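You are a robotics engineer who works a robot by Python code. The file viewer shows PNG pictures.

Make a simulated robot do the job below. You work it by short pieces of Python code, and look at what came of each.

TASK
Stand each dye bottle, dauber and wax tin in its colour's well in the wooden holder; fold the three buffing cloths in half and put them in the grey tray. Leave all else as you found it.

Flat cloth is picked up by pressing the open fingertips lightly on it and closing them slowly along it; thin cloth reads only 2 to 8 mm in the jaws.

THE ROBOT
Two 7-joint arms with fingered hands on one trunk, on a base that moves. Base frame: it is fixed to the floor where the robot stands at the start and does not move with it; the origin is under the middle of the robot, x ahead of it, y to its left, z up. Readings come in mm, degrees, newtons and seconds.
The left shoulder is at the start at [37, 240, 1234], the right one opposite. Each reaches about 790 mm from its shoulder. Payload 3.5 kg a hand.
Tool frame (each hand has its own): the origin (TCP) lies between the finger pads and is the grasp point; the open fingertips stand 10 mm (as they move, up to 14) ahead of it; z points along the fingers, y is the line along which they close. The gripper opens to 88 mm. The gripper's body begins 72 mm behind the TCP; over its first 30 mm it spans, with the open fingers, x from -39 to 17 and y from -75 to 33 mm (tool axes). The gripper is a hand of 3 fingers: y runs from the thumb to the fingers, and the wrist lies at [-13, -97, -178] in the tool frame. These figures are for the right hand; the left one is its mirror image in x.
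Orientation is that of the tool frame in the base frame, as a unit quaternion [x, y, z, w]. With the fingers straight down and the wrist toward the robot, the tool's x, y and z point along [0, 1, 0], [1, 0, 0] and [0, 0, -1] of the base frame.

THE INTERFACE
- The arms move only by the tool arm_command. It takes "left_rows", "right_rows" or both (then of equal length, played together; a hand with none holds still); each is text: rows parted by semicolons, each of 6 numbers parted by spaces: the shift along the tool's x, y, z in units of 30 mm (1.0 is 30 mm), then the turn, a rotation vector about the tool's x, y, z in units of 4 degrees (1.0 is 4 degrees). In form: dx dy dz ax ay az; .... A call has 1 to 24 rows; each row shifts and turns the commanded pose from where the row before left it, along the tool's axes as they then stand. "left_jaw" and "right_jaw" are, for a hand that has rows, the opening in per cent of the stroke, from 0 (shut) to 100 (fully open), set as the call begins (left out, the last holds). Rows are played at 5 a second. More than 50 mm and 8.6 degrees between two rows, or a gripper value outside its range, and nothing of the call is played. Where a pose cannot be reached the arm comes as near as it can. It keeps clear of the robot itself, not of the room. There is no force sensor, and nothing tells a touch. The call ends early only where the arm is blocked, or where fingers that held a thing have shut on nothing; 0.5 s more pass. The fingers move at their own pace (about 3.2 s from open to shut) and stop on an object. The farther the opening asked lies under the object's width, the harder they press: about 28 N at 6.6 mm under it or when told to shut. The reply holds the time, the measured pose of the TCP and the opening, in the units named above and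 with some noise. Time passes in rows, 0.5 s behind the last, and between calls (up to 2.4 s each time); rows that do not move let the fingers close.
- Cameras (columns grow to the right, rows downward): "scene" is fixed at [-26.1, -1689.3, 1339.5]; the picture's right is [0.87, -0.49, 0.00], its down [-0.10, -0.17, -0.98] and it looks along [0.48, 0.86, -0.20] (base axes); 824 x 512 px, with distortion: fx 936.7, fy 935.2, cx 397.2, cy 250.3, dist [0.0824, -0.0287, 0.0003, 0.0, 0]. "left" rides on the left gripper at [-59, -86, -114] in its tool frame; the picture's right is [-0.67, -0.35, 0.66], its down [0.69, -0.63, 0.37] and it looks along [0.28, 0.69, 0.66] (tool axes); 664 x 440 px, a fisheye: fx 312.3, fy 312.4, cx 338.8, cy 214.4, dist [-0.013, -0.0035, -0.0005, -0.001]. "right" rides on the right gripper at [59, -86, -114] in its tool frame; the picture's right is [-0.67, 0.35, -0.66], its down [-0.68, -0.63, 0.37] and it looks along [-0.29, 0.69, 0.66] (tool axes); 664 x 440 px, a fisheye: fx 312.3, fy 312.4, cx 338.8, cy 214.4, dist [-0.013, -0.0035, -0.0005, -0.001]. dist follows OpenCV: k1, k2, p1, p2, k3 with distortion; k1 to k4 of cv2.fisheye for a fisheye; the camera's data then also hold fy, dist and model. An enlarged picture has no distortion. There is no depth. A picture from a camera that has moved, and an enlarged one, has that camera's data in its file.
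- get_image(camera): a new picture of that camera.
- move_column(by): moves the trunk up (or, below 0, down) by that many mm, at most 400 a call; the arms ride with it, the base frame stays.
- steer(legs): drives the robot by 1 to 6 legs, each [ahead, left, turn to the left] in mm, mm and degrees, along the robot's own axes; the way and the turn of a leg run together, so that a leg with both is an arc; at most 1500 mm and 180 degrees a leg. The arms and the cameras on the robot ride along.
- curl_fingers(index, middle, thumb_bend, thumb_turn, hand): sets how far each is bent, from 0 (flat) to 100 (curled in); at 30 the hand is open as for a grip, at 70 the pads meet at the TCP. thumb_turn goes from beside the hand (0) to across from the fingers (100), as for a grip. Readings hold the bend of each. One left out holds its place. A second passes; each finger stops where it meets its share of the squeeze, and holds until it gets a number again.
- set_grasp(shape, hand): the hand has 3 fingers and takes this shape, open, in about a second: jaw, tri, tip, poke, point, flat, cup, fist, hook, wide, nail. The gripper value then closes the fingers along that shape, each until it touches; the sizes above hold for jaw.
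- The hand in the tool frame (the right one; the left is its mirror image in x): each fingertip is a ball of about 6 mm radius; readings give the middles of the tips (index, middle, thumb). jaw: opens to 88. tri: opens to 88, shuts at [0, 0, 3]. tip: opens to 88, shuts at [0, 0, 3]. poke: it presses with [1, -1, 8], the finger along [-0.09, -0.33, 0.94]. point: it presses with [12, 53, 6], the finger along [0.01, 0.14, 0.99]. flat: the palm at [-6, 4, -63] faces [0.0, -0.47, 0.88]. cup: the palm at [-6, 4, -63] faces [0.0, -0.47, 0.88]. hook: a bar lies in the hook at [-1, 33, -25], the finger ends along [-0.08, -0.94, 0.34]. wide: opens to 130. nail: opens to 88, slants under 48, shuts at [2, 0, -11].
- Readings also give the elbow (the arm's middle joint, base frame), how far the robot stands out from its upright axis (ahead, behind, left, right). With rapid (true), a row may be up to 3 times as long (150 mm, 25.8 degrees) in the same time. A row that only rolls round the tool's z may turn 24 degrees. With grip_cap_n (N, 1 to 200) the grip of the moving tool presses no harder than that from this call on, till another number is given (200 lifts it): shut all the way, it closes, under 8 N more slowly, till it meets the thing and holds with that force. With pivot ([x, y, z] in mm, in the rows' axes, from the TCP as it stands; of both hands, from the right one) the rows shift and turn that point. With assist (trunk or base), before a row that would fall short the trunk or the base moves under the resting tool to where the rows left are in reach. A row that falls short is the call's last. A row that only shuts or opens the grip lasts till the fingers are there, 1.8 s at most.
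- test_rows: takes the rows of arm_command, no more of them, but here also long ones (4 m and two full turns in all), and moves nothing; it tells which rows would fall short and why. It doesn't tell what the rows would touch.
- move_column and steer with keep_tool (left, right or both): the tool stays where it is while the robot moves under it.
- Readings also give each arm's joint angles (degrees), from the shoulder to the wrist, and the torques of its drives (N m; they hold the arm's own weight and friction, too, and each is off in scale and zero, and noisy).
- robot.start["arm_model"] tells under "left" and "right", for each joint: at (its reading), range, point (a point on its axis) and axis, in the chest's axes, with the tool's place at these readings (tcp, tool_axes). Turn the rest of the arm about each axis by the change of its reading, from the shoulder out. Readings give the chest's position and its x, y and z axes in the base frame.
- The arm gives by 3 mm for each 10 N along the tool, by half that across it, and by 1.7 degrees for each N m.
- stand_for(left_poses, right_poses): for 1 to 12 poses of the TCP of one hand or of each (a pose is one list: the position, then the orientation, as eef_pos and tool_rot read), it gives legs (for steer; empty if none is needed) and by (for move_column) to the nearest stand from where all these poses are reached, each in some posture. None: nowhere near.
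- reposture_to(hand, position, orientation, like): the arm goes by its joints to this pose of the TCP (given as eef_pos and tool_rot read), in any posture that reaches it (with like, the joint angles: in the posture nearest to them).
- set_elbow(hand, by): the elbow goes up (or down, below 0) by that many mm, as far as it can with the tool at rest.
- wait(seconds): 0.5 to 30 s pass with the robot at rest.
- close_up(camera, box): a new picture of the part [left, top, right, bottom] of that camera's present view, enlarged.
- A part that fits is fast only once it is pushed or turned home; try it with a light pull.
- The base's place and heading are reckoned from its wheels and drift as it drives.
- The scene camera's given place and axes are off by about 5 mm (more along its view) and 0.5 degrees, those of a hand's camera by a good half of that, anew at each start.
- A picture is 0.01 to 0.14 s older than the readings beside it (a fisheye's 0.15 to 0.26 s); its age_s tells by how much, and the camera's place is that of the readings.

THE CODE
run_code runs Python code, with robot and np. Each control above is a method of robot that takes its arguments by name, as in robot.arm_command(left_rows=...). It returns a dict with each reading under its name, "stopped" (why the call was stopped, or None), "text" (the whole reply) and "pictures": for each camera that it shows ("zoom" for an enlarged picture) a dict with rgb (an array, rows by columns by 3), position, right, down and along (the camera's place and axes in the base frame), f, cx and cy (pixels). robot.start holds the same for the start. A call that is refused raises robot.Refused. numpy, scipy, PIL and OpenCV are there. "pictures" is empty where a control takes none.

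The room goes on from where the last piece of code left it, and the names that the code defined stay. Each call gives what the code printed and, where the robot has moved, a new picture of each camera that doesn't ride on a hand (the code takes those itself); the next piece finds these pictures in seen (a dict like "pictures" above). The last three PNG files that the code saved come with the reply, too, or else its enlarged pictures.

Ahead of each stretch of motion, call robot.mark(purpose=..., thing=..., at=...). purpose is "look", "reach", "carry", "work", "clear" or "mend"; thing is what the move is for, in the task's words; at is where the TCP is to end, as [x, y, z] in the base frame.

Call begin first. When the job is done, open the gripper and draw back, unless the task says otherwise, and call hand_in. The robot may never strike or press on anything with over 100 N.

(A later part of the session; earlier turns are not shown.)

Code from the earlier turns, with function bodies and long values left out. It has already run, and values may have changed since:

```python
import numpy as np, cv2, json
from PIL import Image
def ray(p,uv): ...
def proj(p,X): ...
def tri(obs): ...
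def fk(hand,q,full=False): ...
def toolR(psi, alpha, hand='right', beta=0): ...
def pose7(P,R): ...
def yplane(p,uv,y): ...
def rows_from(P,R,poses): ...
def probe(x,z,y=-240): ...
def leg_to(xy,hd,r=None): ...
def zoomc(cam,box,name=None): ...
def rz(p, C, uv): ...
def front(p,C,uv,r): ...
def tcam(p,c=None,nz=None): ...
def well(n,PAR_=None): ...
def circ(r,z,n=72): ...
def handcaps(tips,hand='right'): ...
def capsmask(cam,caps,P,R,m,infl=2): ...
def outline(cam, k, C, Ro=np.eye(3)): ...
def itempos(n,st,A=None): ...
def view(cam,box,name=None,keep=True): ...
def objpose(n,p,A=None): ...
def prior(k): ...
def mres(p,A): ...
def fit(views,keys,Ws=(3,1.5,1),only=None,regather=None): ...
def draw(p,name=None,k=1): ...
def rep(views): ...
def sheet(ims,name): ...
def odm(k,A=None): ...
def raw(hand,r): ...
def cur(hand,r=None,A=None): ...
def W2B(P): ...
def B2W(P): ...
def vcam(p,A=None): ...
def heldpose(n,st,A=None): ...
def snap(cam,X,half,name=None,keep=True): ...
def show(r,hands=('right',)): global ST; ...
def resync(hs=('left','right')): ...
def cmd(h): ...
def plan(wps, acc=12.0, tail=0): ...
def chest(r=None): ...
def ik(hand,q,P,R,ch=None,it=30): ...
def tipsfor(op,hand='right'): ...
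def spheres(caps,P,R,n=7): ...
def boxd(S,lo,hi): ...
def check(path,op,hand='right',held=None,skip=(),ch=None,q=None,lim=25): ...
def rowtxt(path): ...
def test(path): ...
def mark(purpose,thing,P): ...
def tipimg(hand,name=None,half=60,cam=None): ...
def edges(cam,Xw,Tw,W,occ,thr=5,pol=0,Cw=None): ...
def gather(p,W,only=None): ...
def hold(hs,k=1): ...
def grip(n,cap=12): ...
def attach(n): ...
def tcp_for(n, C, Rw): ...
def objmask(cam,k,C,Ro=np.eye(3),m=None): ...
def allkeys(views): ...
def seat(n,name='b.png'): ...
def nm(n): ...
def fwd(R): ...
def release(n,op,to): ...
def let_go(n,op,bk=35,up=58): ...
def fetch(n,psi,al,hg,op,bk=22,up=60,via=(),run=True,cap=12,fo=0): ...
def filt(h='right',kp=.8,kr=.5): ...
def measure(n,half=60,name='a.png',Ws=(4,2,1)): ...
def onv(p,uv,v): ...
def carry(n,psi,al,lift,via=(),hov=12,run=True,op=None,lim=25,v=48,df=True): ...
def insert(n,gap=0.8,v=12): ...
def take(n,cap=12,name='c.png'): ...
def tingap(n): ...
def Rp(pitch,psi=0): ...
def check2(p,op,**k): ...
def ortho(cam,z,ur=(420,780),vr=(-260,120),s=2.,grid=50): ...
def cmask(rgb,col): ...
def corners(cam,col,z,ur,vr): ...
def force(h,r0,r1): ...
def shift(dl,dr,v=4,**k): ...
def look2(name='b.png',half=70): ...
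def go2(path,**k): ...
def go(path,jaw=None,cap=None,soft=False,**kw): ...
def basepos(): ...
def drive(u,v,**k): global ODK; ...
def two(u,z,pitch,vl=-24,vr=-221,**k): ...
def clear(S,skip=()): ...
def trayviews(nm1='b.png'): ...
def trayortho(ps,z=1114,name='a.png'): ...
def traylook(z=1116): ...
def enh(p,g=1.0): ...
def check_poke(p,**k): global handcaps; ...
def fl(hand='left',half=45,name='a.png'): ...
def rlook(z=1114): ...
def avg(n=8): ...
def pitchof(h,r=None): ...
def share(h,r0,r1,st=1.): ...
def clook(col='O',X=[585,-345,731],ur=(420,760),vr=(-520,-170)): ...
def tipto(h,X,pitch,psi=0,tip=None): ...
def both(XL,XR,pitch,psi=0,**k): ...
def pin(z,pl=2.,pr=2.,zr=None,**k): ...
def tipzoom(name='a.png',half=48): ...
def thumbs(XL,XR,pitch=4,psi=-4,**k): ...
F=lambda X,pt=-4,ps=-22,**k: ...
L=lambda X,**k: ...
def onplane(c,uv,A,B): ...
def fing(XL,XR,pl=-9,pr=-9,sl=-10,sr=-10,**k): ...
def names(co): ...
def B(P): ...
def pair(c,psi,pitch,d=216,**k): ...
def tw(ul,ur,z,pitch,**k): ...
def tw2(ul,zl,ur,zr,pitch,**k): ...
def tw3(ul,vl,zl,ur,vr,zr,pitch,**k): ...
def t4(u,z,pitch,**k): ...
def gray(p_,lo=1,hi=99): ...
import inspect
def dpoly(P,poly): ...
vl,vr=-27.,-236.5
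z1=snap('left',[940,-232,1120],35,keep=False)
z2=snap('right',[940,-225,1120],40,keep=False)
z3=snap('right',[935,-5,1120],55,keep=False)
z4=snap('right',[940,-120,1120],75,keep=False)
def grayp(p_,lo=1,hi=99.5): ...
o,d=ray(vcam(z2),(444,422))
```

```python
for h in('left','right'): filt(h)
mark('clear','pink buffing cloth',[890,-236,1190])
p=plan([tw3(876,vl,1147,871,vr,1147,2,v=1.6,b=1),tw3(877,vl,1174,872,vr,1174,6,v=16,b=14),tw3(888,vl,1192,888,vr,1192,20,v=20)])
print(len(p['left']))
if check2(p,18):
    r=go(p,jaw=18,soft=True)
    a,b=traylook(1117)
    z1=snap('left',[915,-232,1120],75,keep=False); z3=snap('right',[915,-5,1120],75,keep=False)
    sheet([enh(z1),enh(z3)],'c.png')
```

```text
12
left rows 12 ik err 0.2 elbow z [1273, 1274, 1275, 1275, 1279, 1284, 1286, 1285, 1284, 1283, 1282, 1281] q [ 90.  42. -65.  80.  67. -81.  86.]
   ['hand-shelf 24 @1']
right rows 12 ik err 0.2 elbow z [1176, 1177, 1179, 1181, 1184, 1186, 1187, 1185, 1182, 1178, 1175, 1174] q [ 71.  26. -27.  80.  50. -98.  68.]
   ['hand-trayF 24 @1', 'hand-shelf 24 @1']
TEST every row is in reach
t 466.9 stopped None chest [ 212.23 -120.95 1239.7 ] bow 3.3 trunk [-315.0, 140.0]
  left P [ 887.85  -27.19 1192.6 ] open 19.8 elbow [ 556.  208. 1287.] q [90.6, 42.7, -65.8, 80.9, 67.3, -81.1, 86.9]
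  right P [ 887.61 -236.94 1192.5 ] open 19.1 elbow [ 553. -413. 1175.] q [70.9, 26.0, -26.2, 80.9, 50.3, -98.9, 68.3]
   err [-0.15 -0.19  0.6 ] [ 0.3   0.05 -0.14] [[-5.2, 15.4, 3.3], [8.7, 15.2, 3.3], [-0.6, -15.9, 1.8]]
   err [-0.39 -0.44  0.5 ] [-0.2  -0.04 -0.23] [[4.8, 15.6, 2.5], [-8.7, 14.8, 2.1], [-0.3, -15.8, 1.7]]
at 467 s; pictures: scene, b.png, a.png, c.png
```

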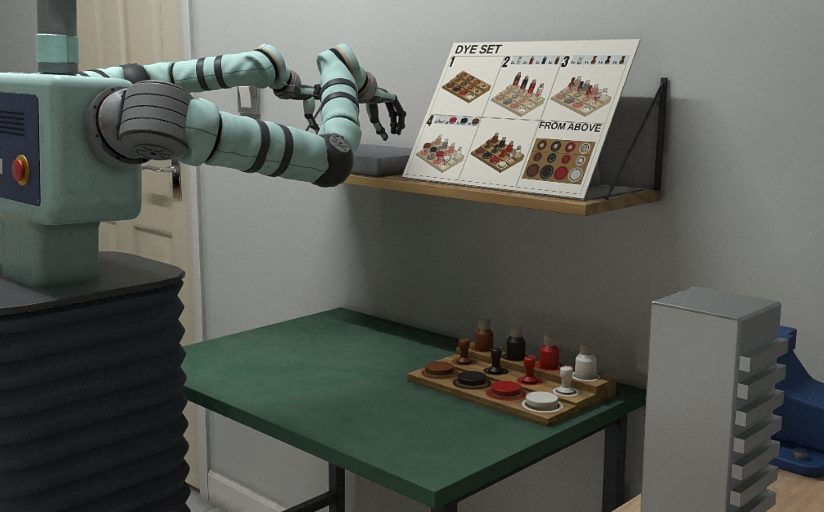

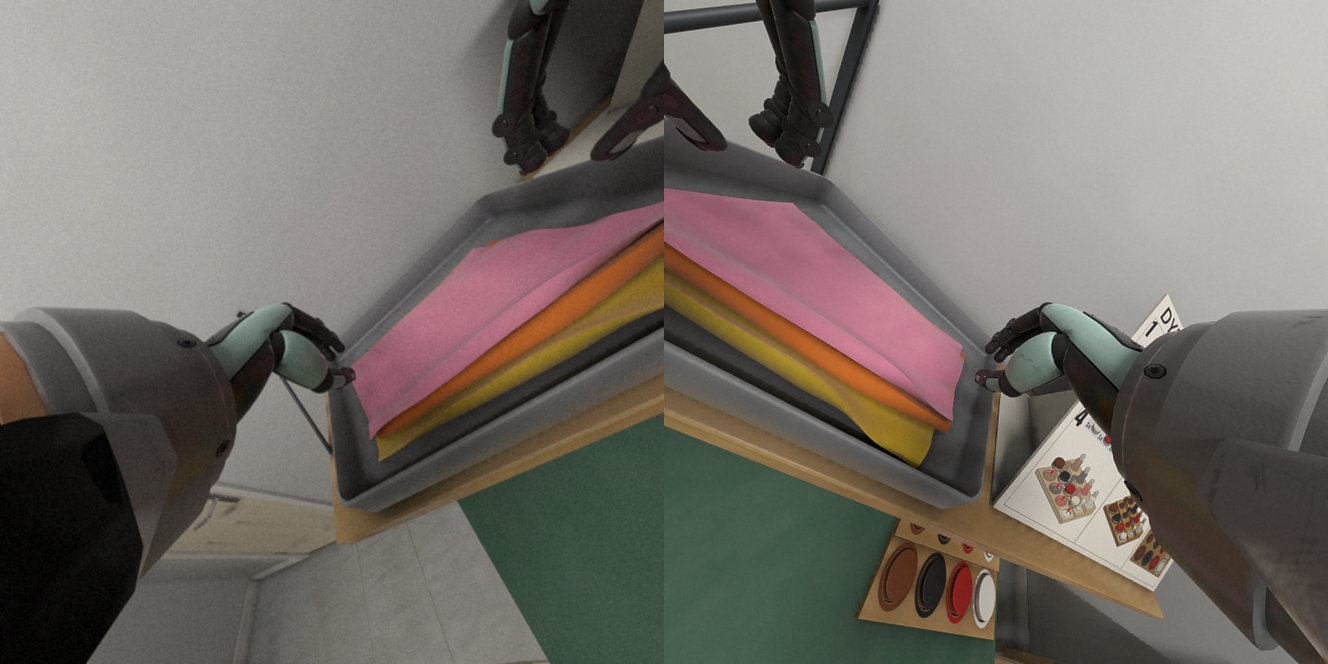

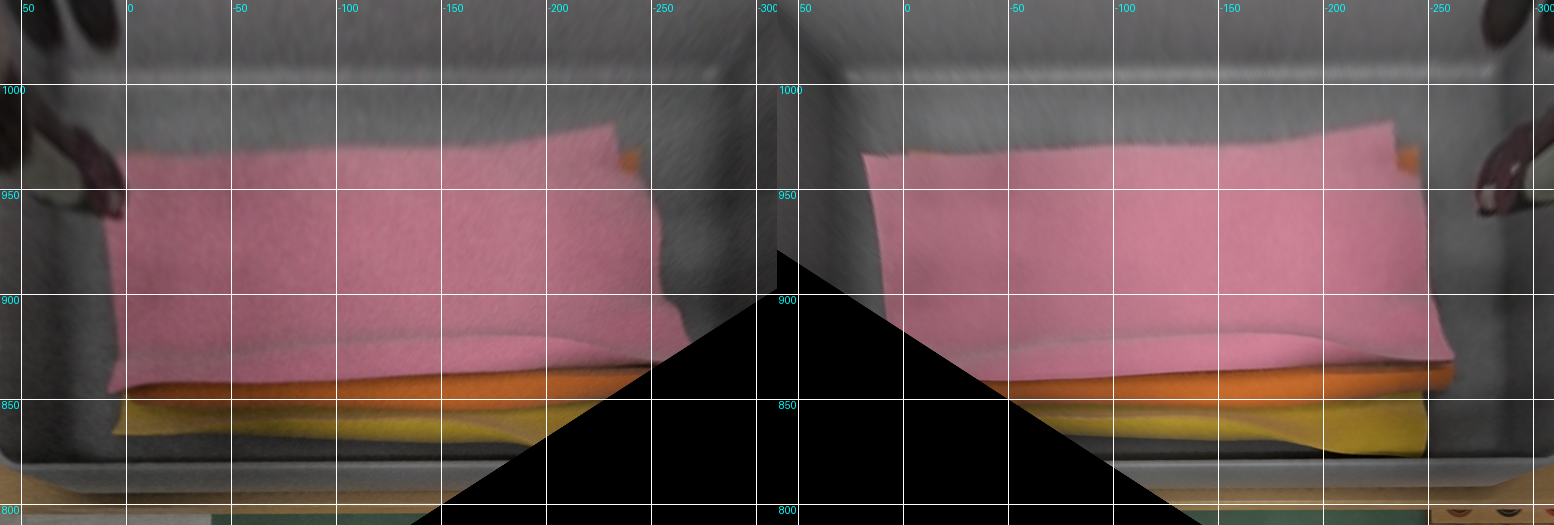

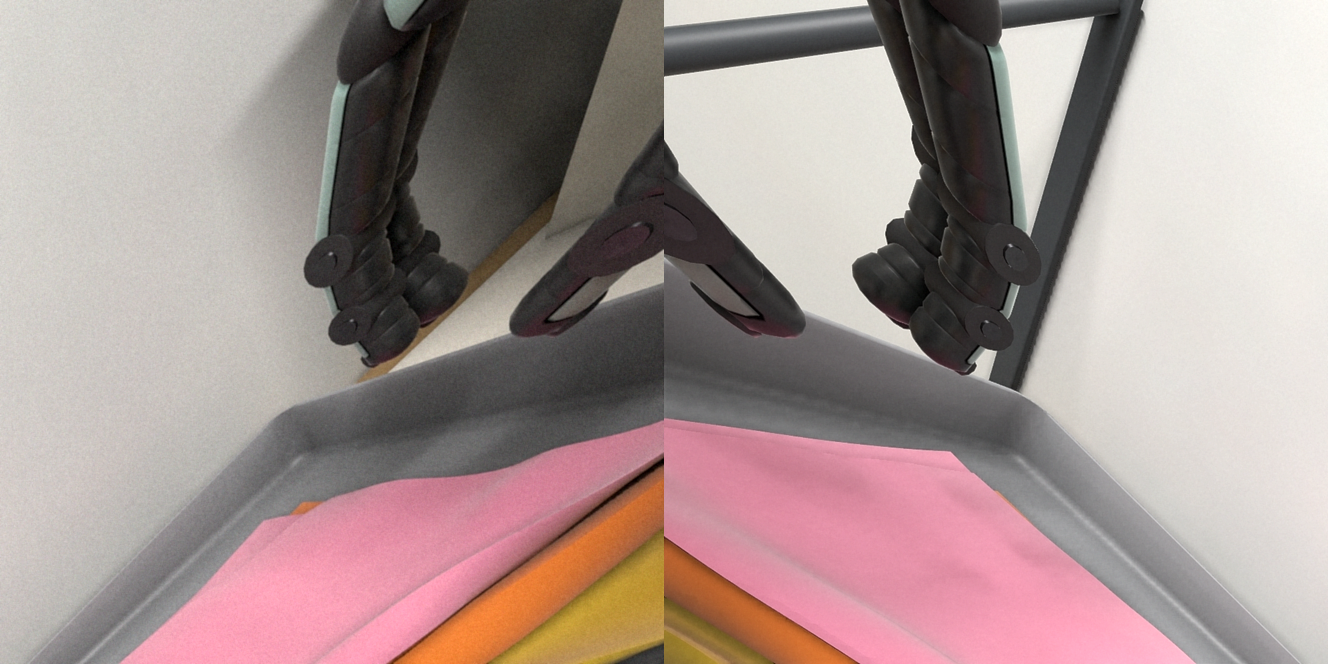

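```python
z1=snap('left',[955,-232,1117],40,keep=False); z2=snap('right',[950,-222,1117],45,keep=False)
sheet([enh(z1),enh(z2)],'a.png')
sheet([grayp(z1),grayp(z2)],'b.png')
z3=snap('right',[950,0,1117],45,keep=False); z4=snap('right',[955,-110,1117],70,keep=False)
sheet([enh(z3),grayp(z4)],'c.png')
```

```text
at 467 s; pictures: a.png, b.png, c.png
```

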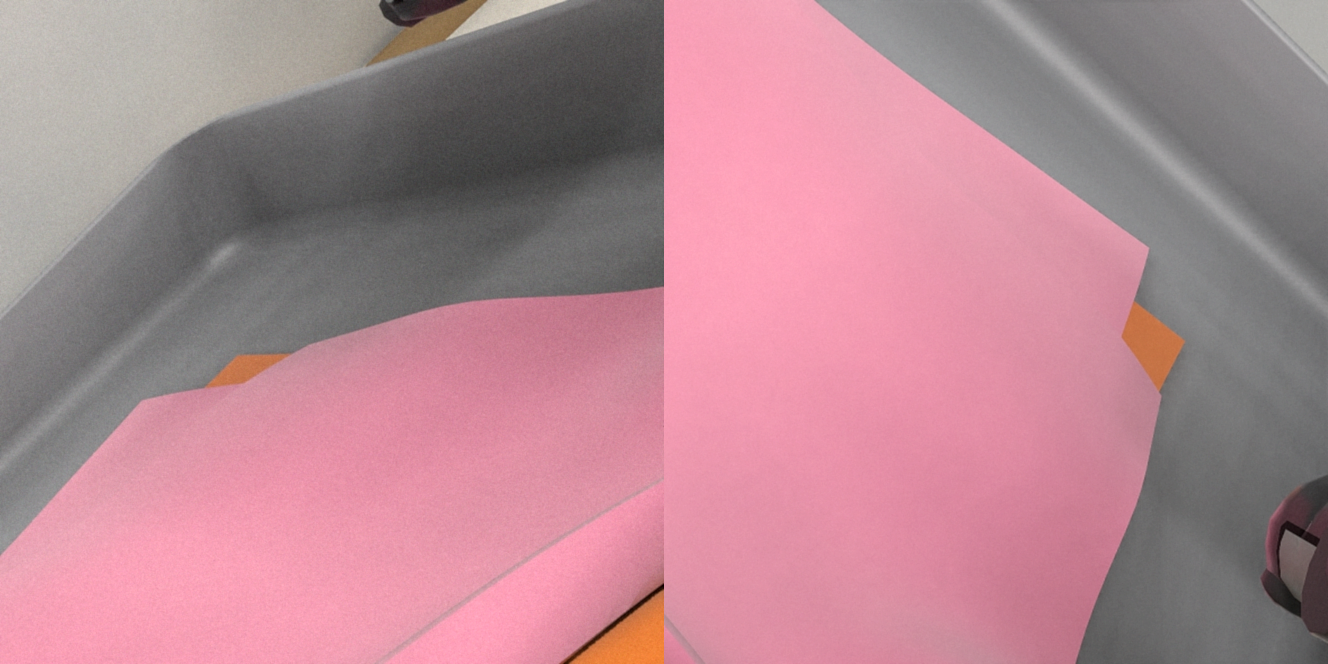

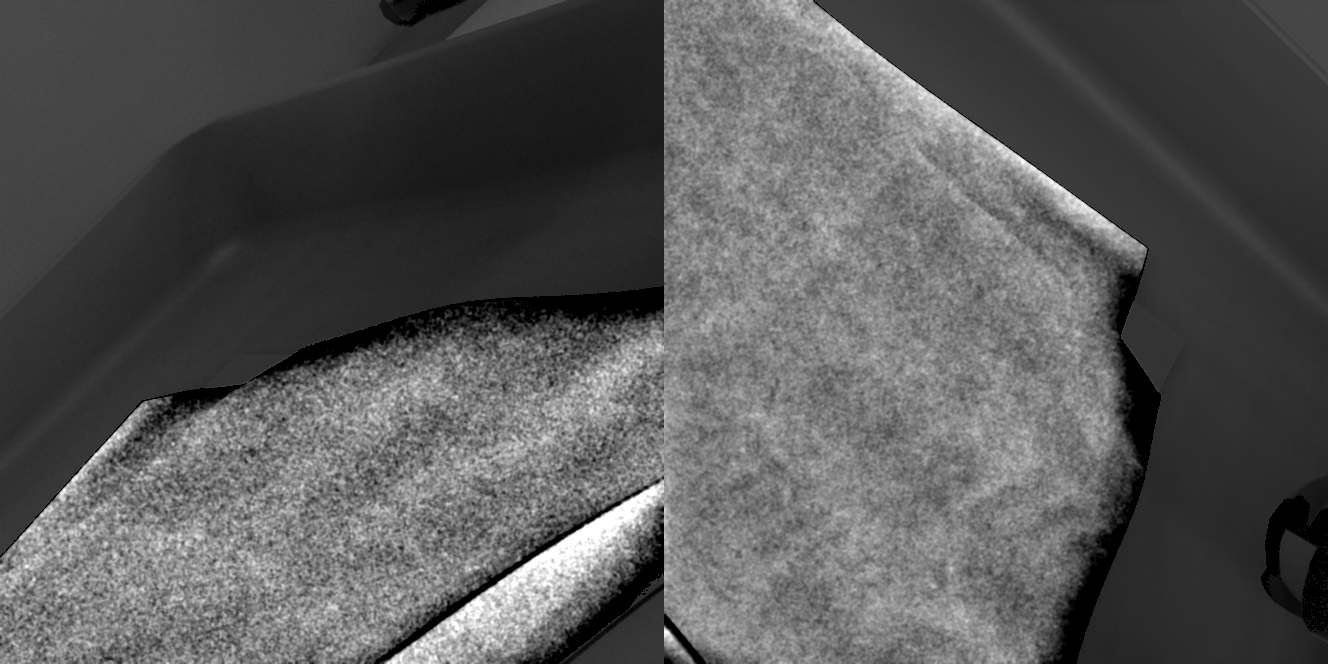

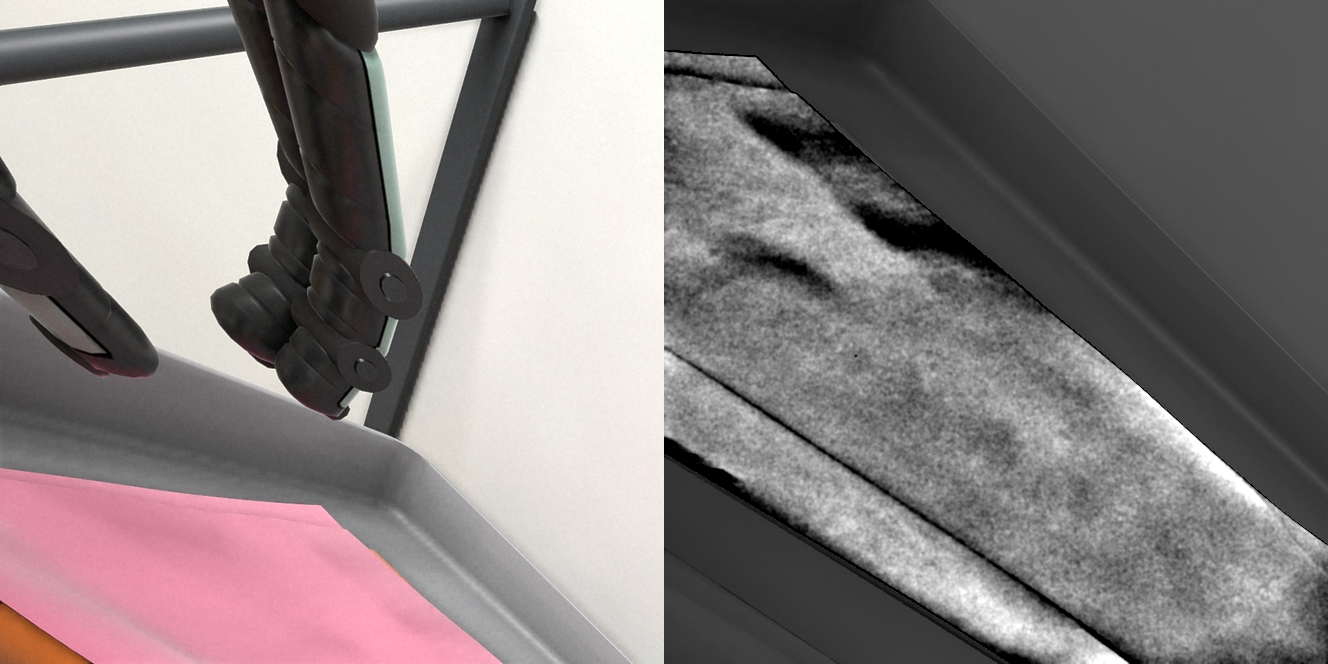

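```python
c1,c2,c3=vcam(z1),vcam(z2),vcam(z3)
print('bottom right',tri([(c1,(143,400)),(c2,(485,247))]))
print('cross',tri([(c1,(243,383)),(c2,(458,337))]))
print('top right',tri([(c1,(308,345)),(c2,(497,396))]))
print('arch',tri([(c1,(465,302)),(c2,(477,490))]))
print('orange',tri([(c1,(240,355)),(c2,(520,342))]))
for nm,uv in(('bot left',(322,505)),('top left',(345,529))):
    o,d=ray(c3,uv)
    for z in(1113,1116): print(nm,o+d*(z-o[2])/d[2])
z5=snap('left',[950,0,1117],40,keep=False); z6=snap('right',[880,-215,1125],50,keep=False)
sheet([enh(z5),enh(z6)],'a.png')
```

```text
bottom right (array([ 985.08, -234.03, 1113.95]), [0.8, 0.8])
cross (array([ 960.08, -236.4 , 1116.26]), [0.5, 0.5])
top right (array([ 955.36, -246.62, 1116.24]), [0.6, 0.6])
arch (array([ 924.42, -244.87, 1126.49]), [1.4, 1.4])
orange (array([ 972.45, -247.49, 1113.64]), [0.7, 0.7])
bot left [ 972.72   24.72 1113.  ]
bot left [ 968.88   20.79 1116.  ]
top left [ 970.75   12.17 1113.  ]
top left [ 966.95    8.48 1116.  ]
at 467 s; pictures: a.png
```

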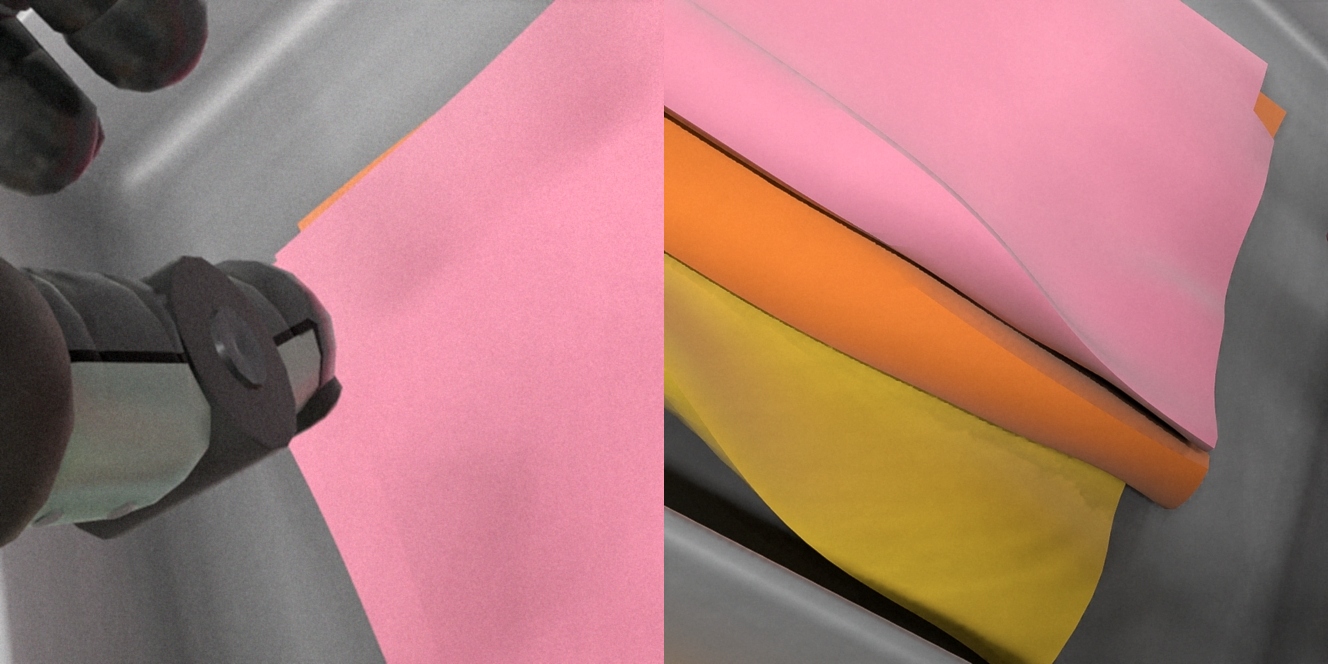

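```python
mark('work','pink buffing cloth',[962,-222,1126])
r=robot.set_grasp(shape='poke',hand='right'); show(r,('right',)); print(r['right_fingertips'])
filt('right',.8,.5)
def one(u,v,z,pitch,**k): return dict(right=(np.array([u,v,z],float),Rp(pitch)),**k)
p=plan([one(933,-230,1153,26,v=20,b=10),one(937,-229,1134,26,v=9)],acc=6)
if check_poke(p,lim=25):
    r0=go(p,soft=True)
    sheet([tipimg('right',half=35),enh(snap('left',cur('right')[0],35,keep=False))],'a.png')
```

```text
t 468.5 stopped None chest [ 212.23 -120.95 1239.7 ] bow 3.3 trunk [-315.0, 140.0]
  right P [ 887.57 -236.72 1192.5 ] open 0.0 elbow [ 553. -413. 1175.] q [70.9, 26.0, -26.2, 80.9, 50.3, -99.0, 68.3]
[[2.4, 3.8, 2.8], [-6.8, -2.9, -34.7], [10.0, 2.2, -31.9]]
Traceback (most recent call last):
  File "code175", line 5, in <module>
    p=plan([one(933,-230,1153,26,v=20,b=10),one(937,-229,1134,26,v=9)],acc=6)
            ~~~^^^^^^^^^^^^^^^^^^^^^^^^^^^^
TypeError: one() got multiple values for argument 'v'
at 469 s; pictures: scene
```

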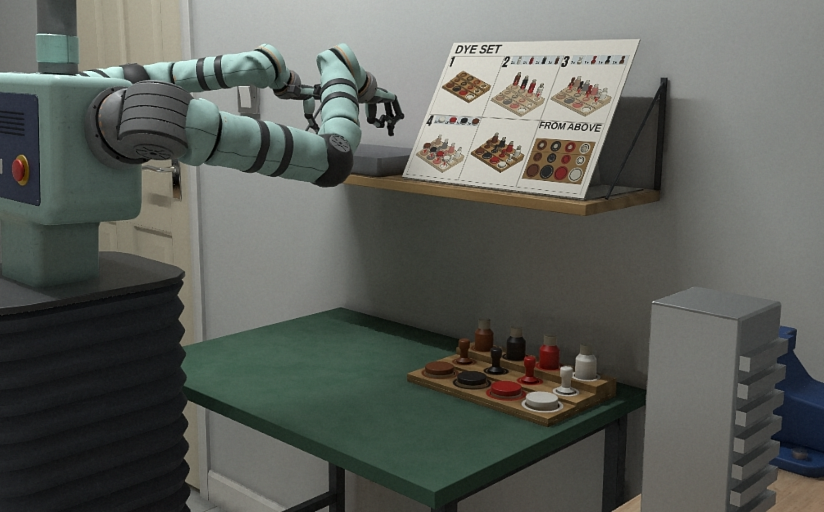

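```python
def rp1(u_,v_,z_,pitch,**k): return dict(right=(np.array([u_,v_,z_],float),Rp(pitch)),**k)
p=plan([rp1(933,-230,1153,26,v=20,b=10),rp1(937,-229,1134,26,v=9)],acc=6)
if check_poke(p,lim=25):
    r0=go(p,soft=True)
    sheet([tipimg('right',half=35),enh(snap('left',cur('right')[0],35,keep=False))],'a.png')
```

```text
right rows 8 ik err 0.2 elbow z [1172, 1170, 1168, 1166, 1165, 1163, 1160, 1158] q [ 69.  24. -33.  69.  35. -75.  64.]
   ['hand-shelf 17 @8']
TEST every row is in reach
t 470.6 stopped None chest [ 213.91 -120.91 1232.9 ] bow 3.6 trunk [-309.0, 146.0]
  right P [ 936.83 -228.93 1133.6 ] open 0.0 elbow [ 552. -403. 1153.] q [69.5, 23.8, -32.1, 70.1, 35.6, -77.0, 64.2]
   err [-0.17  0.07 -0.4 ] [-0.03  0.09 -0.2 ] [[3.1, -2.2, 1.8], [-6.8, -3.2, -38.1], [4.9, -3.1, -33.0]]
at 471 s; pictures: scene, a.png
```

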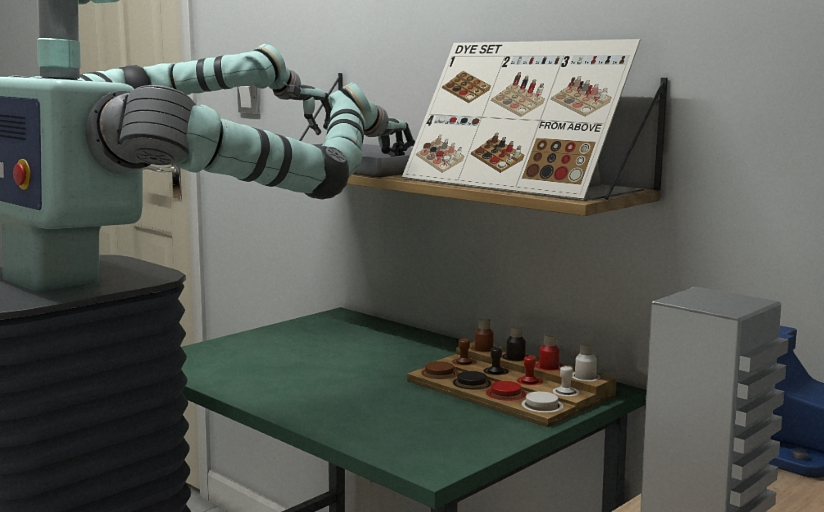

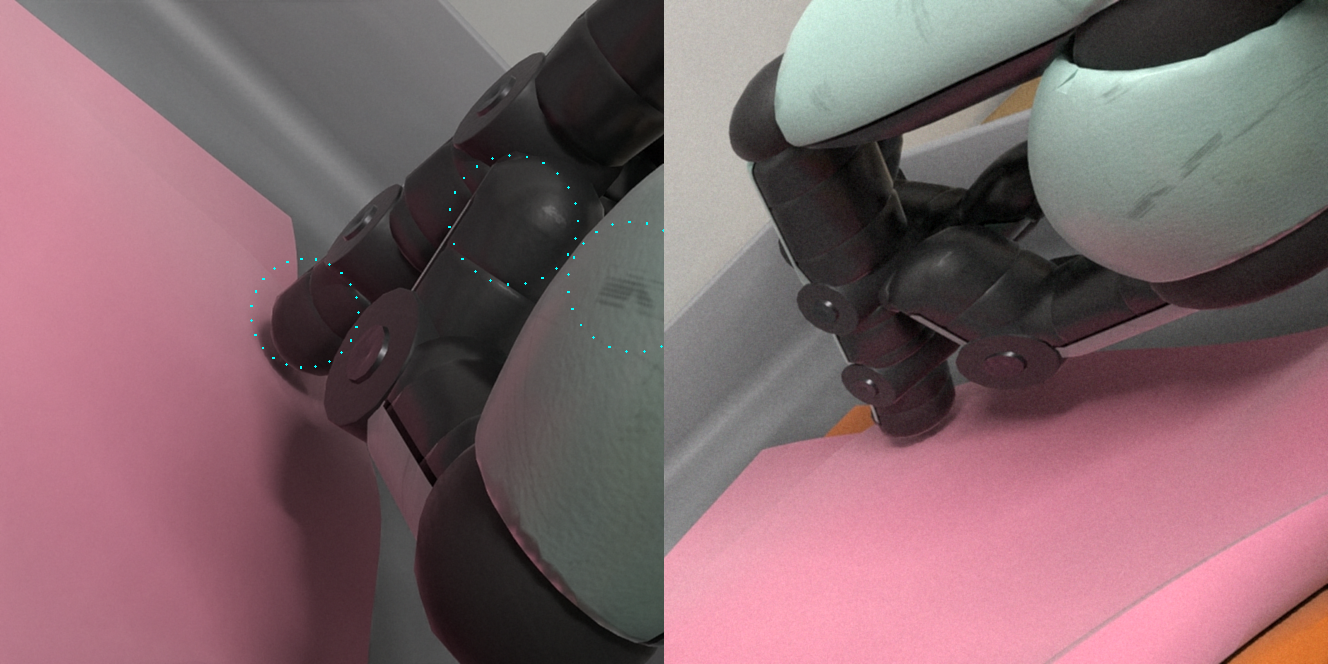

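```python
ws=[rp1(*w,26) for w in[(937,-229,1130.5),(937,-229,1127.9),(938,-229,1127.6),(943,-227.5,1127.2),(949,-226,1126.4),(955,-224,1125.6),(960,-222.5,1125.2),(963,-222,1125)]]
p={'right':[w_['right'] for w_ in ws]}
if check_poke(p,lim=8):
    r1=go(p,soft=True)
    print(force('right',r0,r1).round(1))
    a,b=traylook(1117)
    sheet([tipimg('right',half=40),enh(snap('left',[960,-230,1118],40,keep=False))],'c.png')
```

```text
right rows 8 ik err 0.3 elbow z [1151, 1150, 1150, 1153, 1157, 1162, 1166, 1168] q [ 74.  21. -34.  58.  33. -68.  61.]
   ['hand-shelf 8 @8']
TEST every row is in reach
t 472.7 stopped None chest [ 213.75 -120.76 1232.8 ] bow 3.6 trunk [-309.0, 146.0]
  right P [ 963.01 -221.37 1125.3 ] open 0.0 elbow [ 560. -381. 1169.] q [73.6, 20.9, -33.7, 58.4, 33.4, -68.7, 60.8]
   err [0.01 0.63 0.3 ] [-0.12  0.17 -0.13] [[1.5, -0.5, 2.7], [-6.8, -3.2, -38.1], [5.6, -2.9, -34.7]]
[-1.1 -0.3  0.2]
at 473 s; pictures: scene, b.png, a.png, c.png
```

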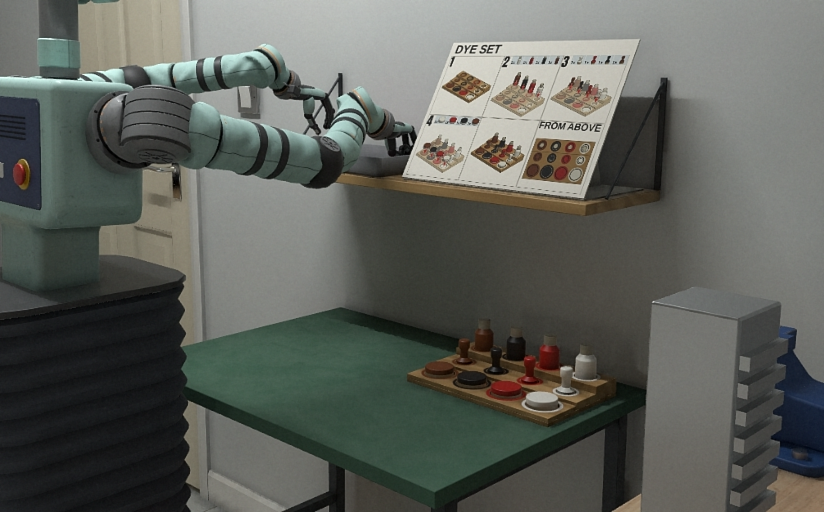

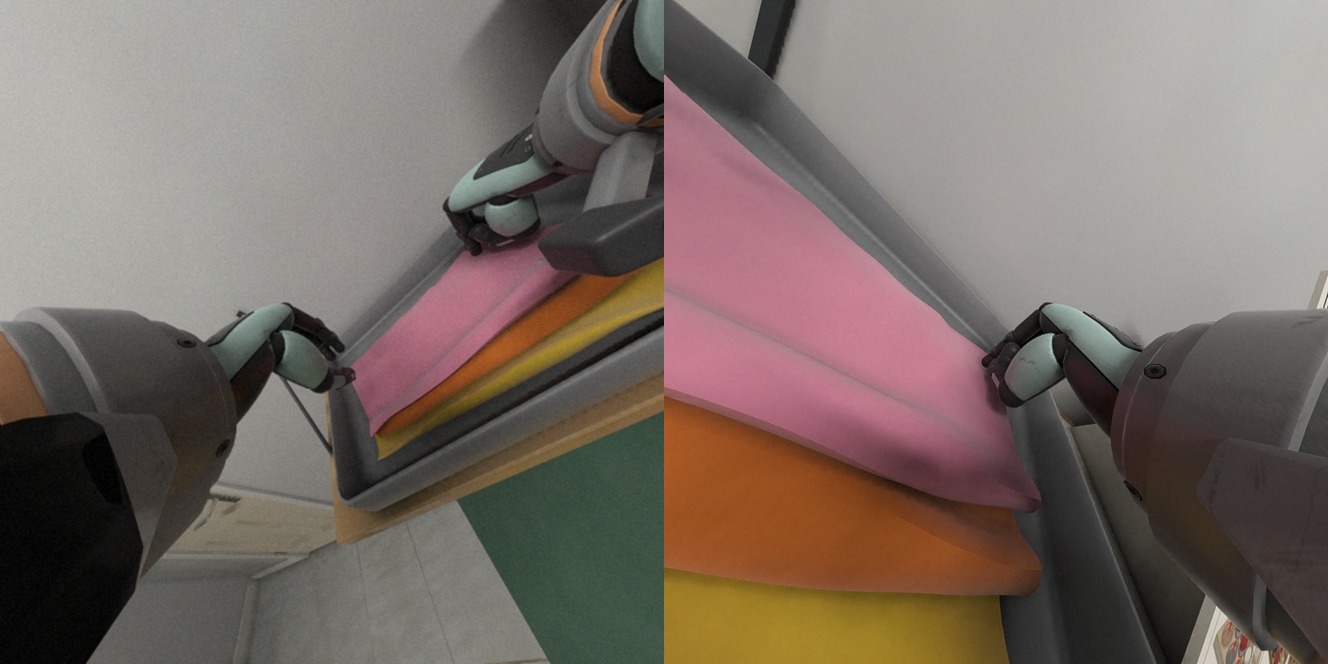

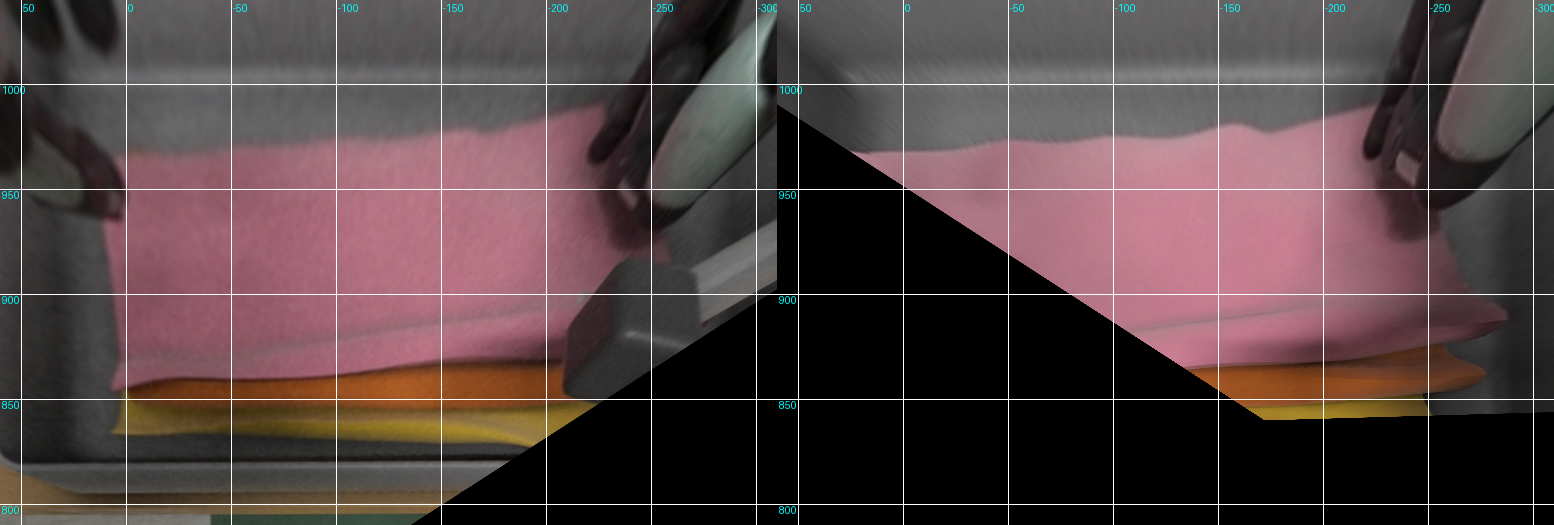

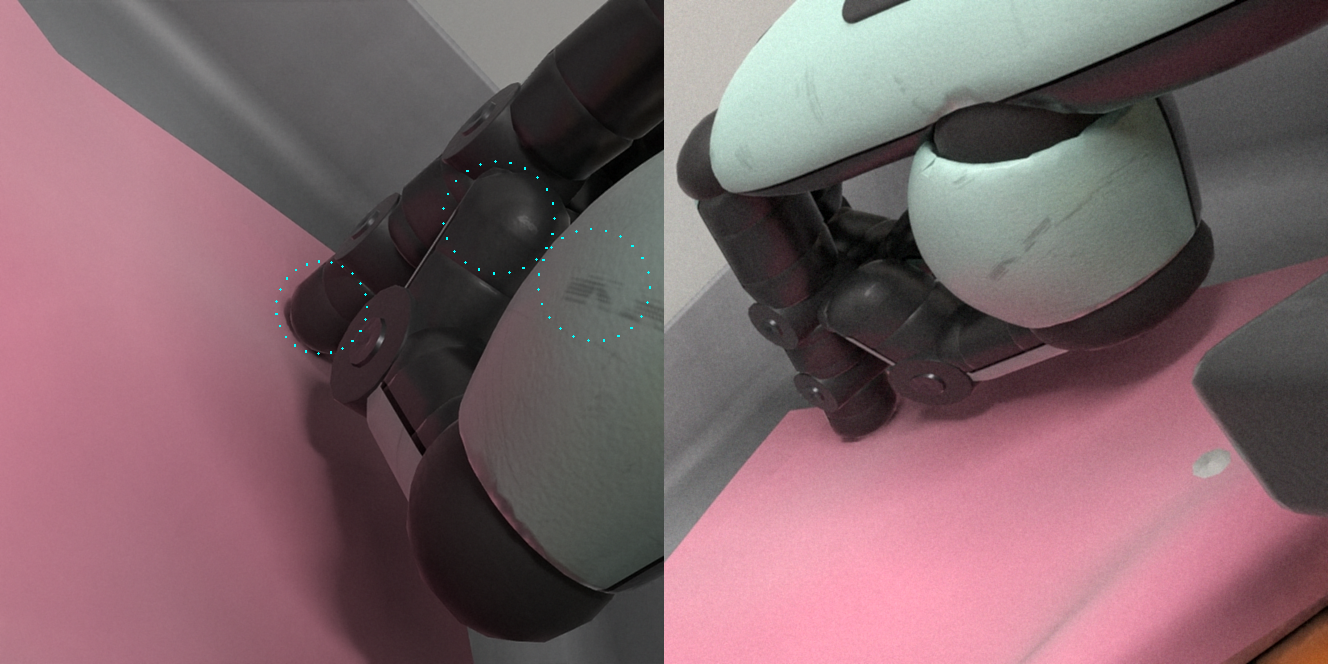

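```python
z1=snap('left',[978,-215,1116],28,keep=False); z2=snap('right',[978,-195,1116],35,keep=False)
sheet([enh(z1),enh(z2)],'a.png')
sheet([grayp(z1),grayp(z2)],'b.png')
```

```text
at 473 s; pictures: a.png, b.png
```

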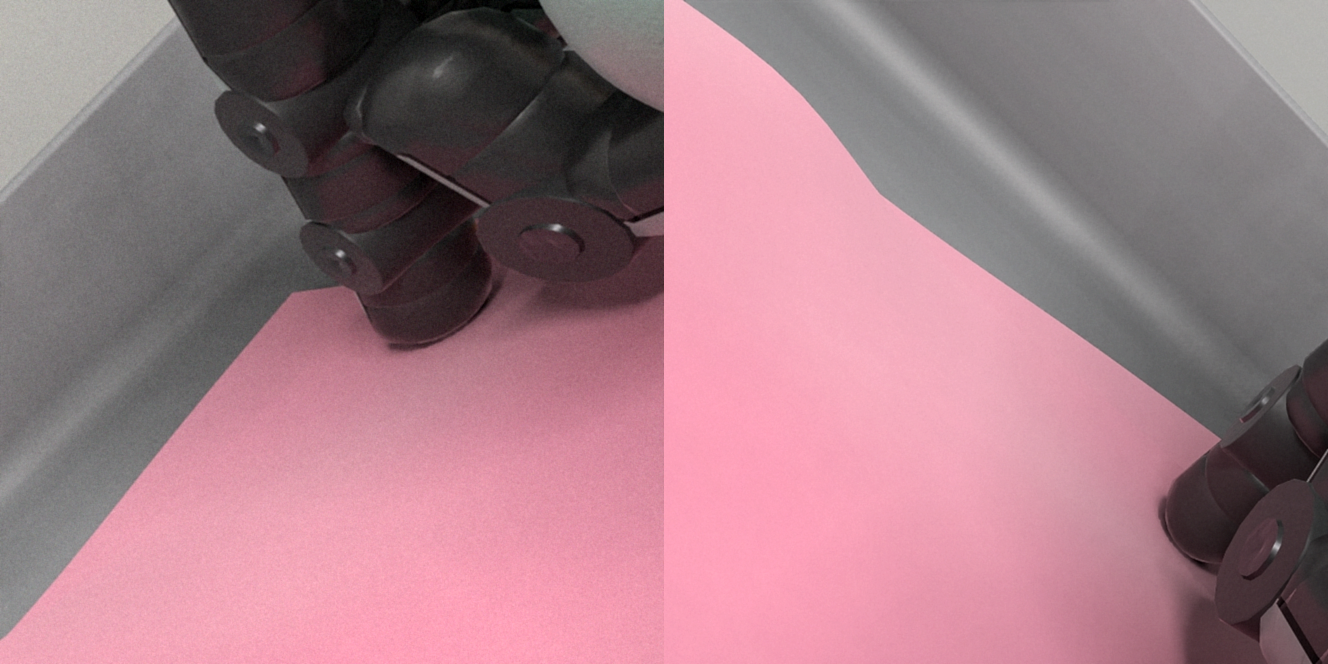

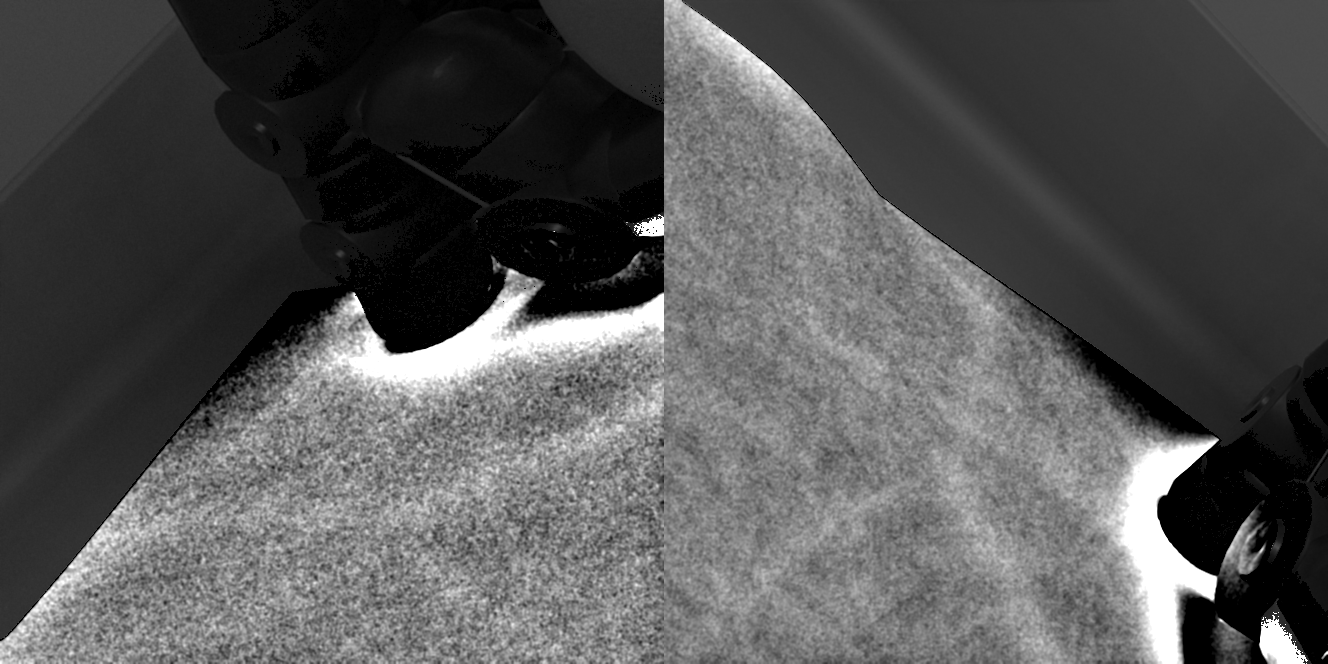

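```python
filt('right',.8,.4)
p=plan([rp1(962,-222,1162,26,v=14,b=18),rp1(880,-234,1200,20,v=30)],acc=8)
if check_poke(p,lim=8):
    mark('clear','pink buffing cloth',[880,-234,1200]); r1=go(p,soft=True)
    a,b=traylook(1117)
    z1=snap('left',[965,-228,1117],40,keep=False); z2=snap('right',[965,-218,1117],45,keep=False)
    sheet([enh(z1),enh(z2)],'c.png')
```

```text
right rows 9 ik err 0.2 elbow z [1171, 1177, 1182, 1182, 1178, 1174, 1171, 1169, 1168] q [  72.   25.  -24.   82.   51. -102.   69.]
   []
TEST every row is in reach
t 474.9 stopped None chest [ 213.57 -121.02 1233.3 ] bow 3.5 trunk [-309.0, 146.0]
  right P [ 879.98 -235.23 1199.7 ] open 0.0 elbow [ 555. -414. 1170.] q [71.4, 26.0, -24.7, 83.2, 51.8, -102.3, 69.5]
   err [-0.02 -1.23 -0.3 ] [ 0.19 -0.29  0.19] [[1.4, 1.0, 3.2], [-6.8, -3.2, -38.1], [5.6, -2.9, -34.7]]
at 475 s; pictures: scene, b.png, a.png, c.png
```

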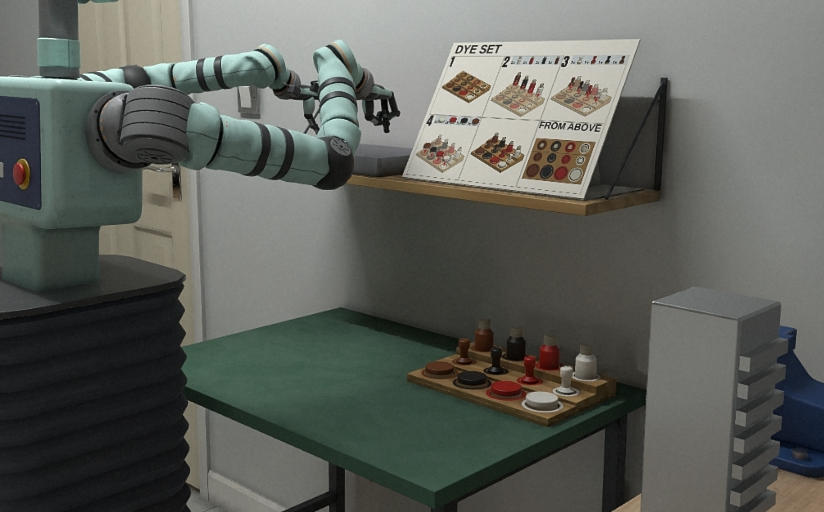

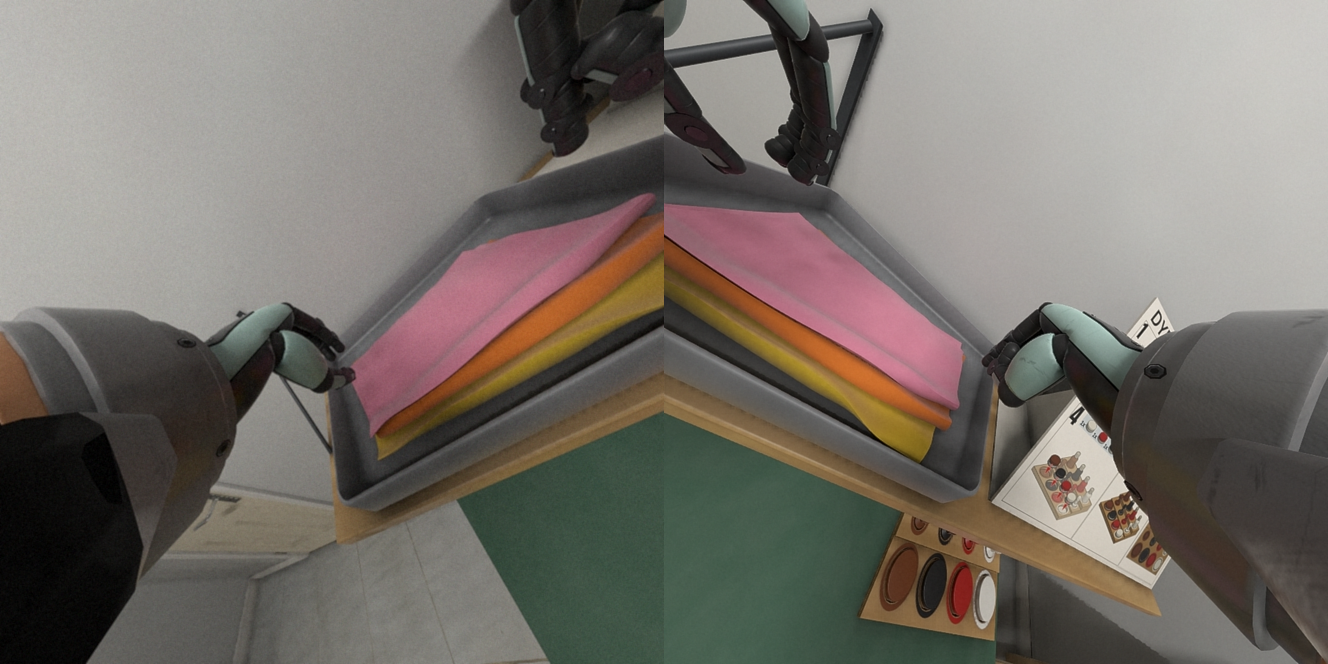

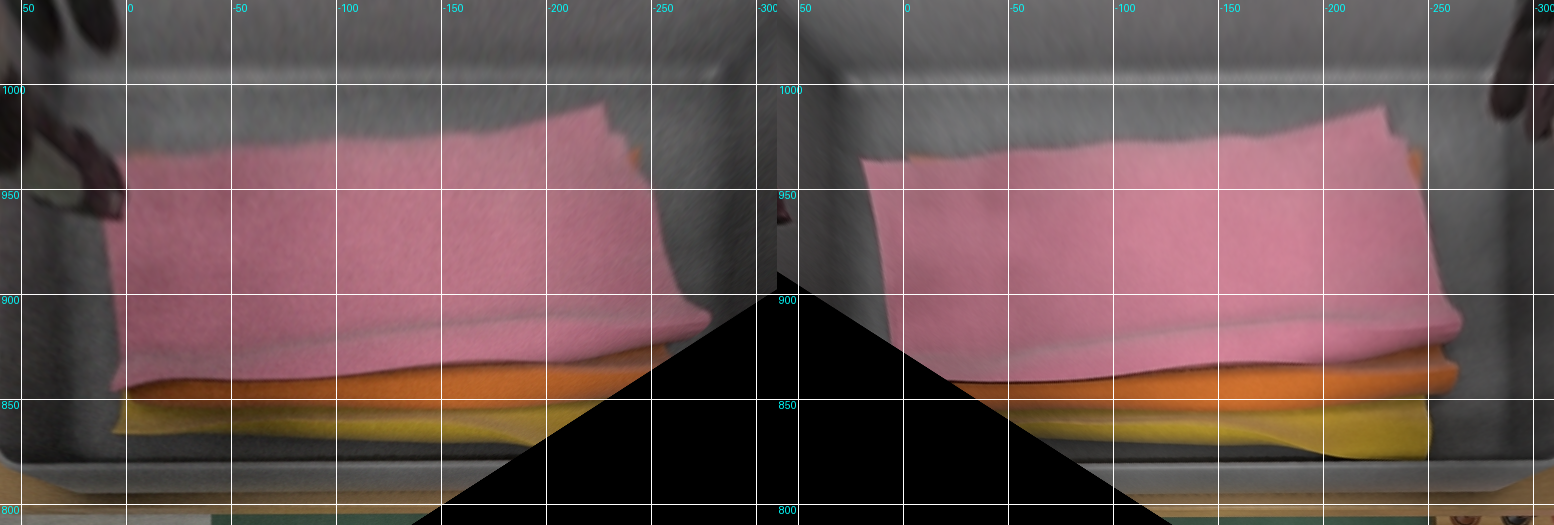

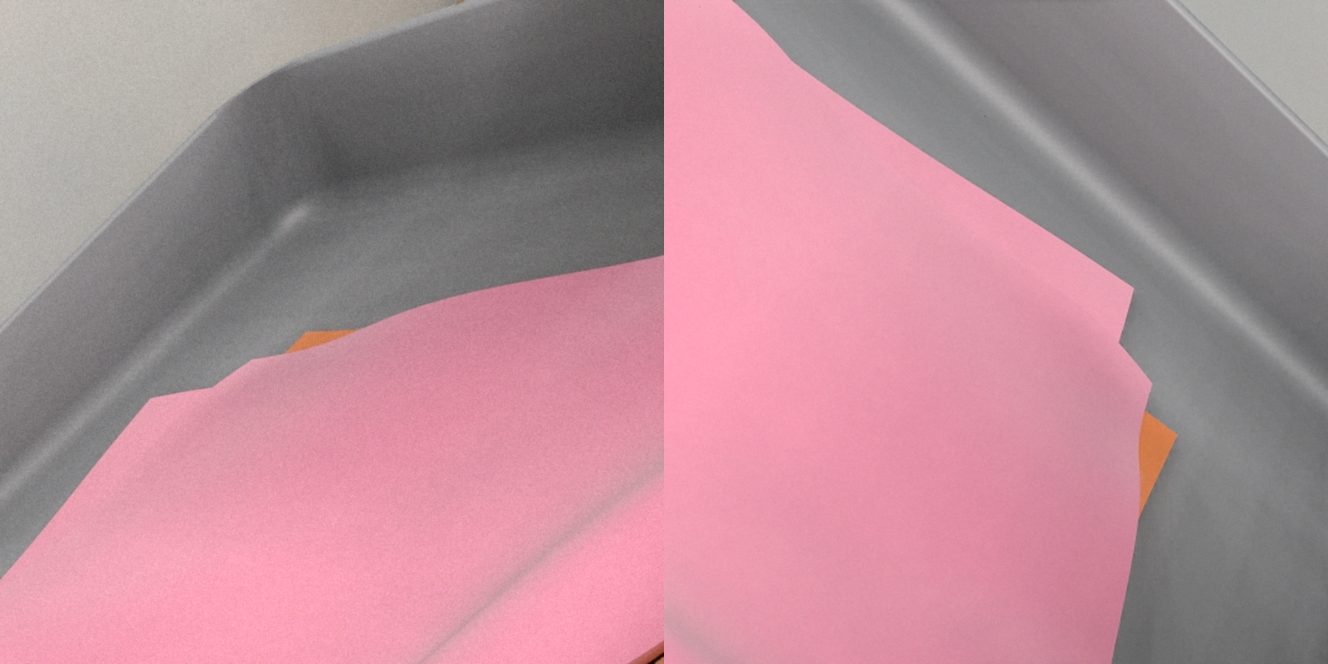

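```python
c1,c2=vcam(z1),vcam(z2)
Xb=tri([(c1,(149,398)),(c2,(470,289))]); Xt=tri([(c1,(252,359)),(c2,(488,384))]); print(Xb,Xt,np.linalg.norm(Xb[0]-Xt[0]))
print('fold end',tri([(vcam(a),(652,196)),(vcam(b),(294,404))]))
s=snap('scene',[900,-140,1150],150,keep=False)
Image.fromarray(s['rgb']).save('a.png')
f1=snap('left',[890,-225,1128],55,keep=False); f2=snap('right',[885,-220,1128],55,keep=False)
sheet([enh(f1),enh(f2)],'b.png')
f3=snap('left',[870,-10,1125],55,keep=False); f4=snap('right',[890,-20,1125],75,keep=False)
sheet([enh(f3),enh(f4)],'c.png')
```

```text
(array([ 998.87, -232.01, 1110.29]), [0.3, 0.3]) (array([ 981.02, -241.94, 1111.58]), [0.2, 0.2]) 20.470656523831437
fold end (array([ 872.36, -254.33, 1134.86]), [1.5, 1.5])
at 475 s; pictures: a.png, b.png, c.png
```

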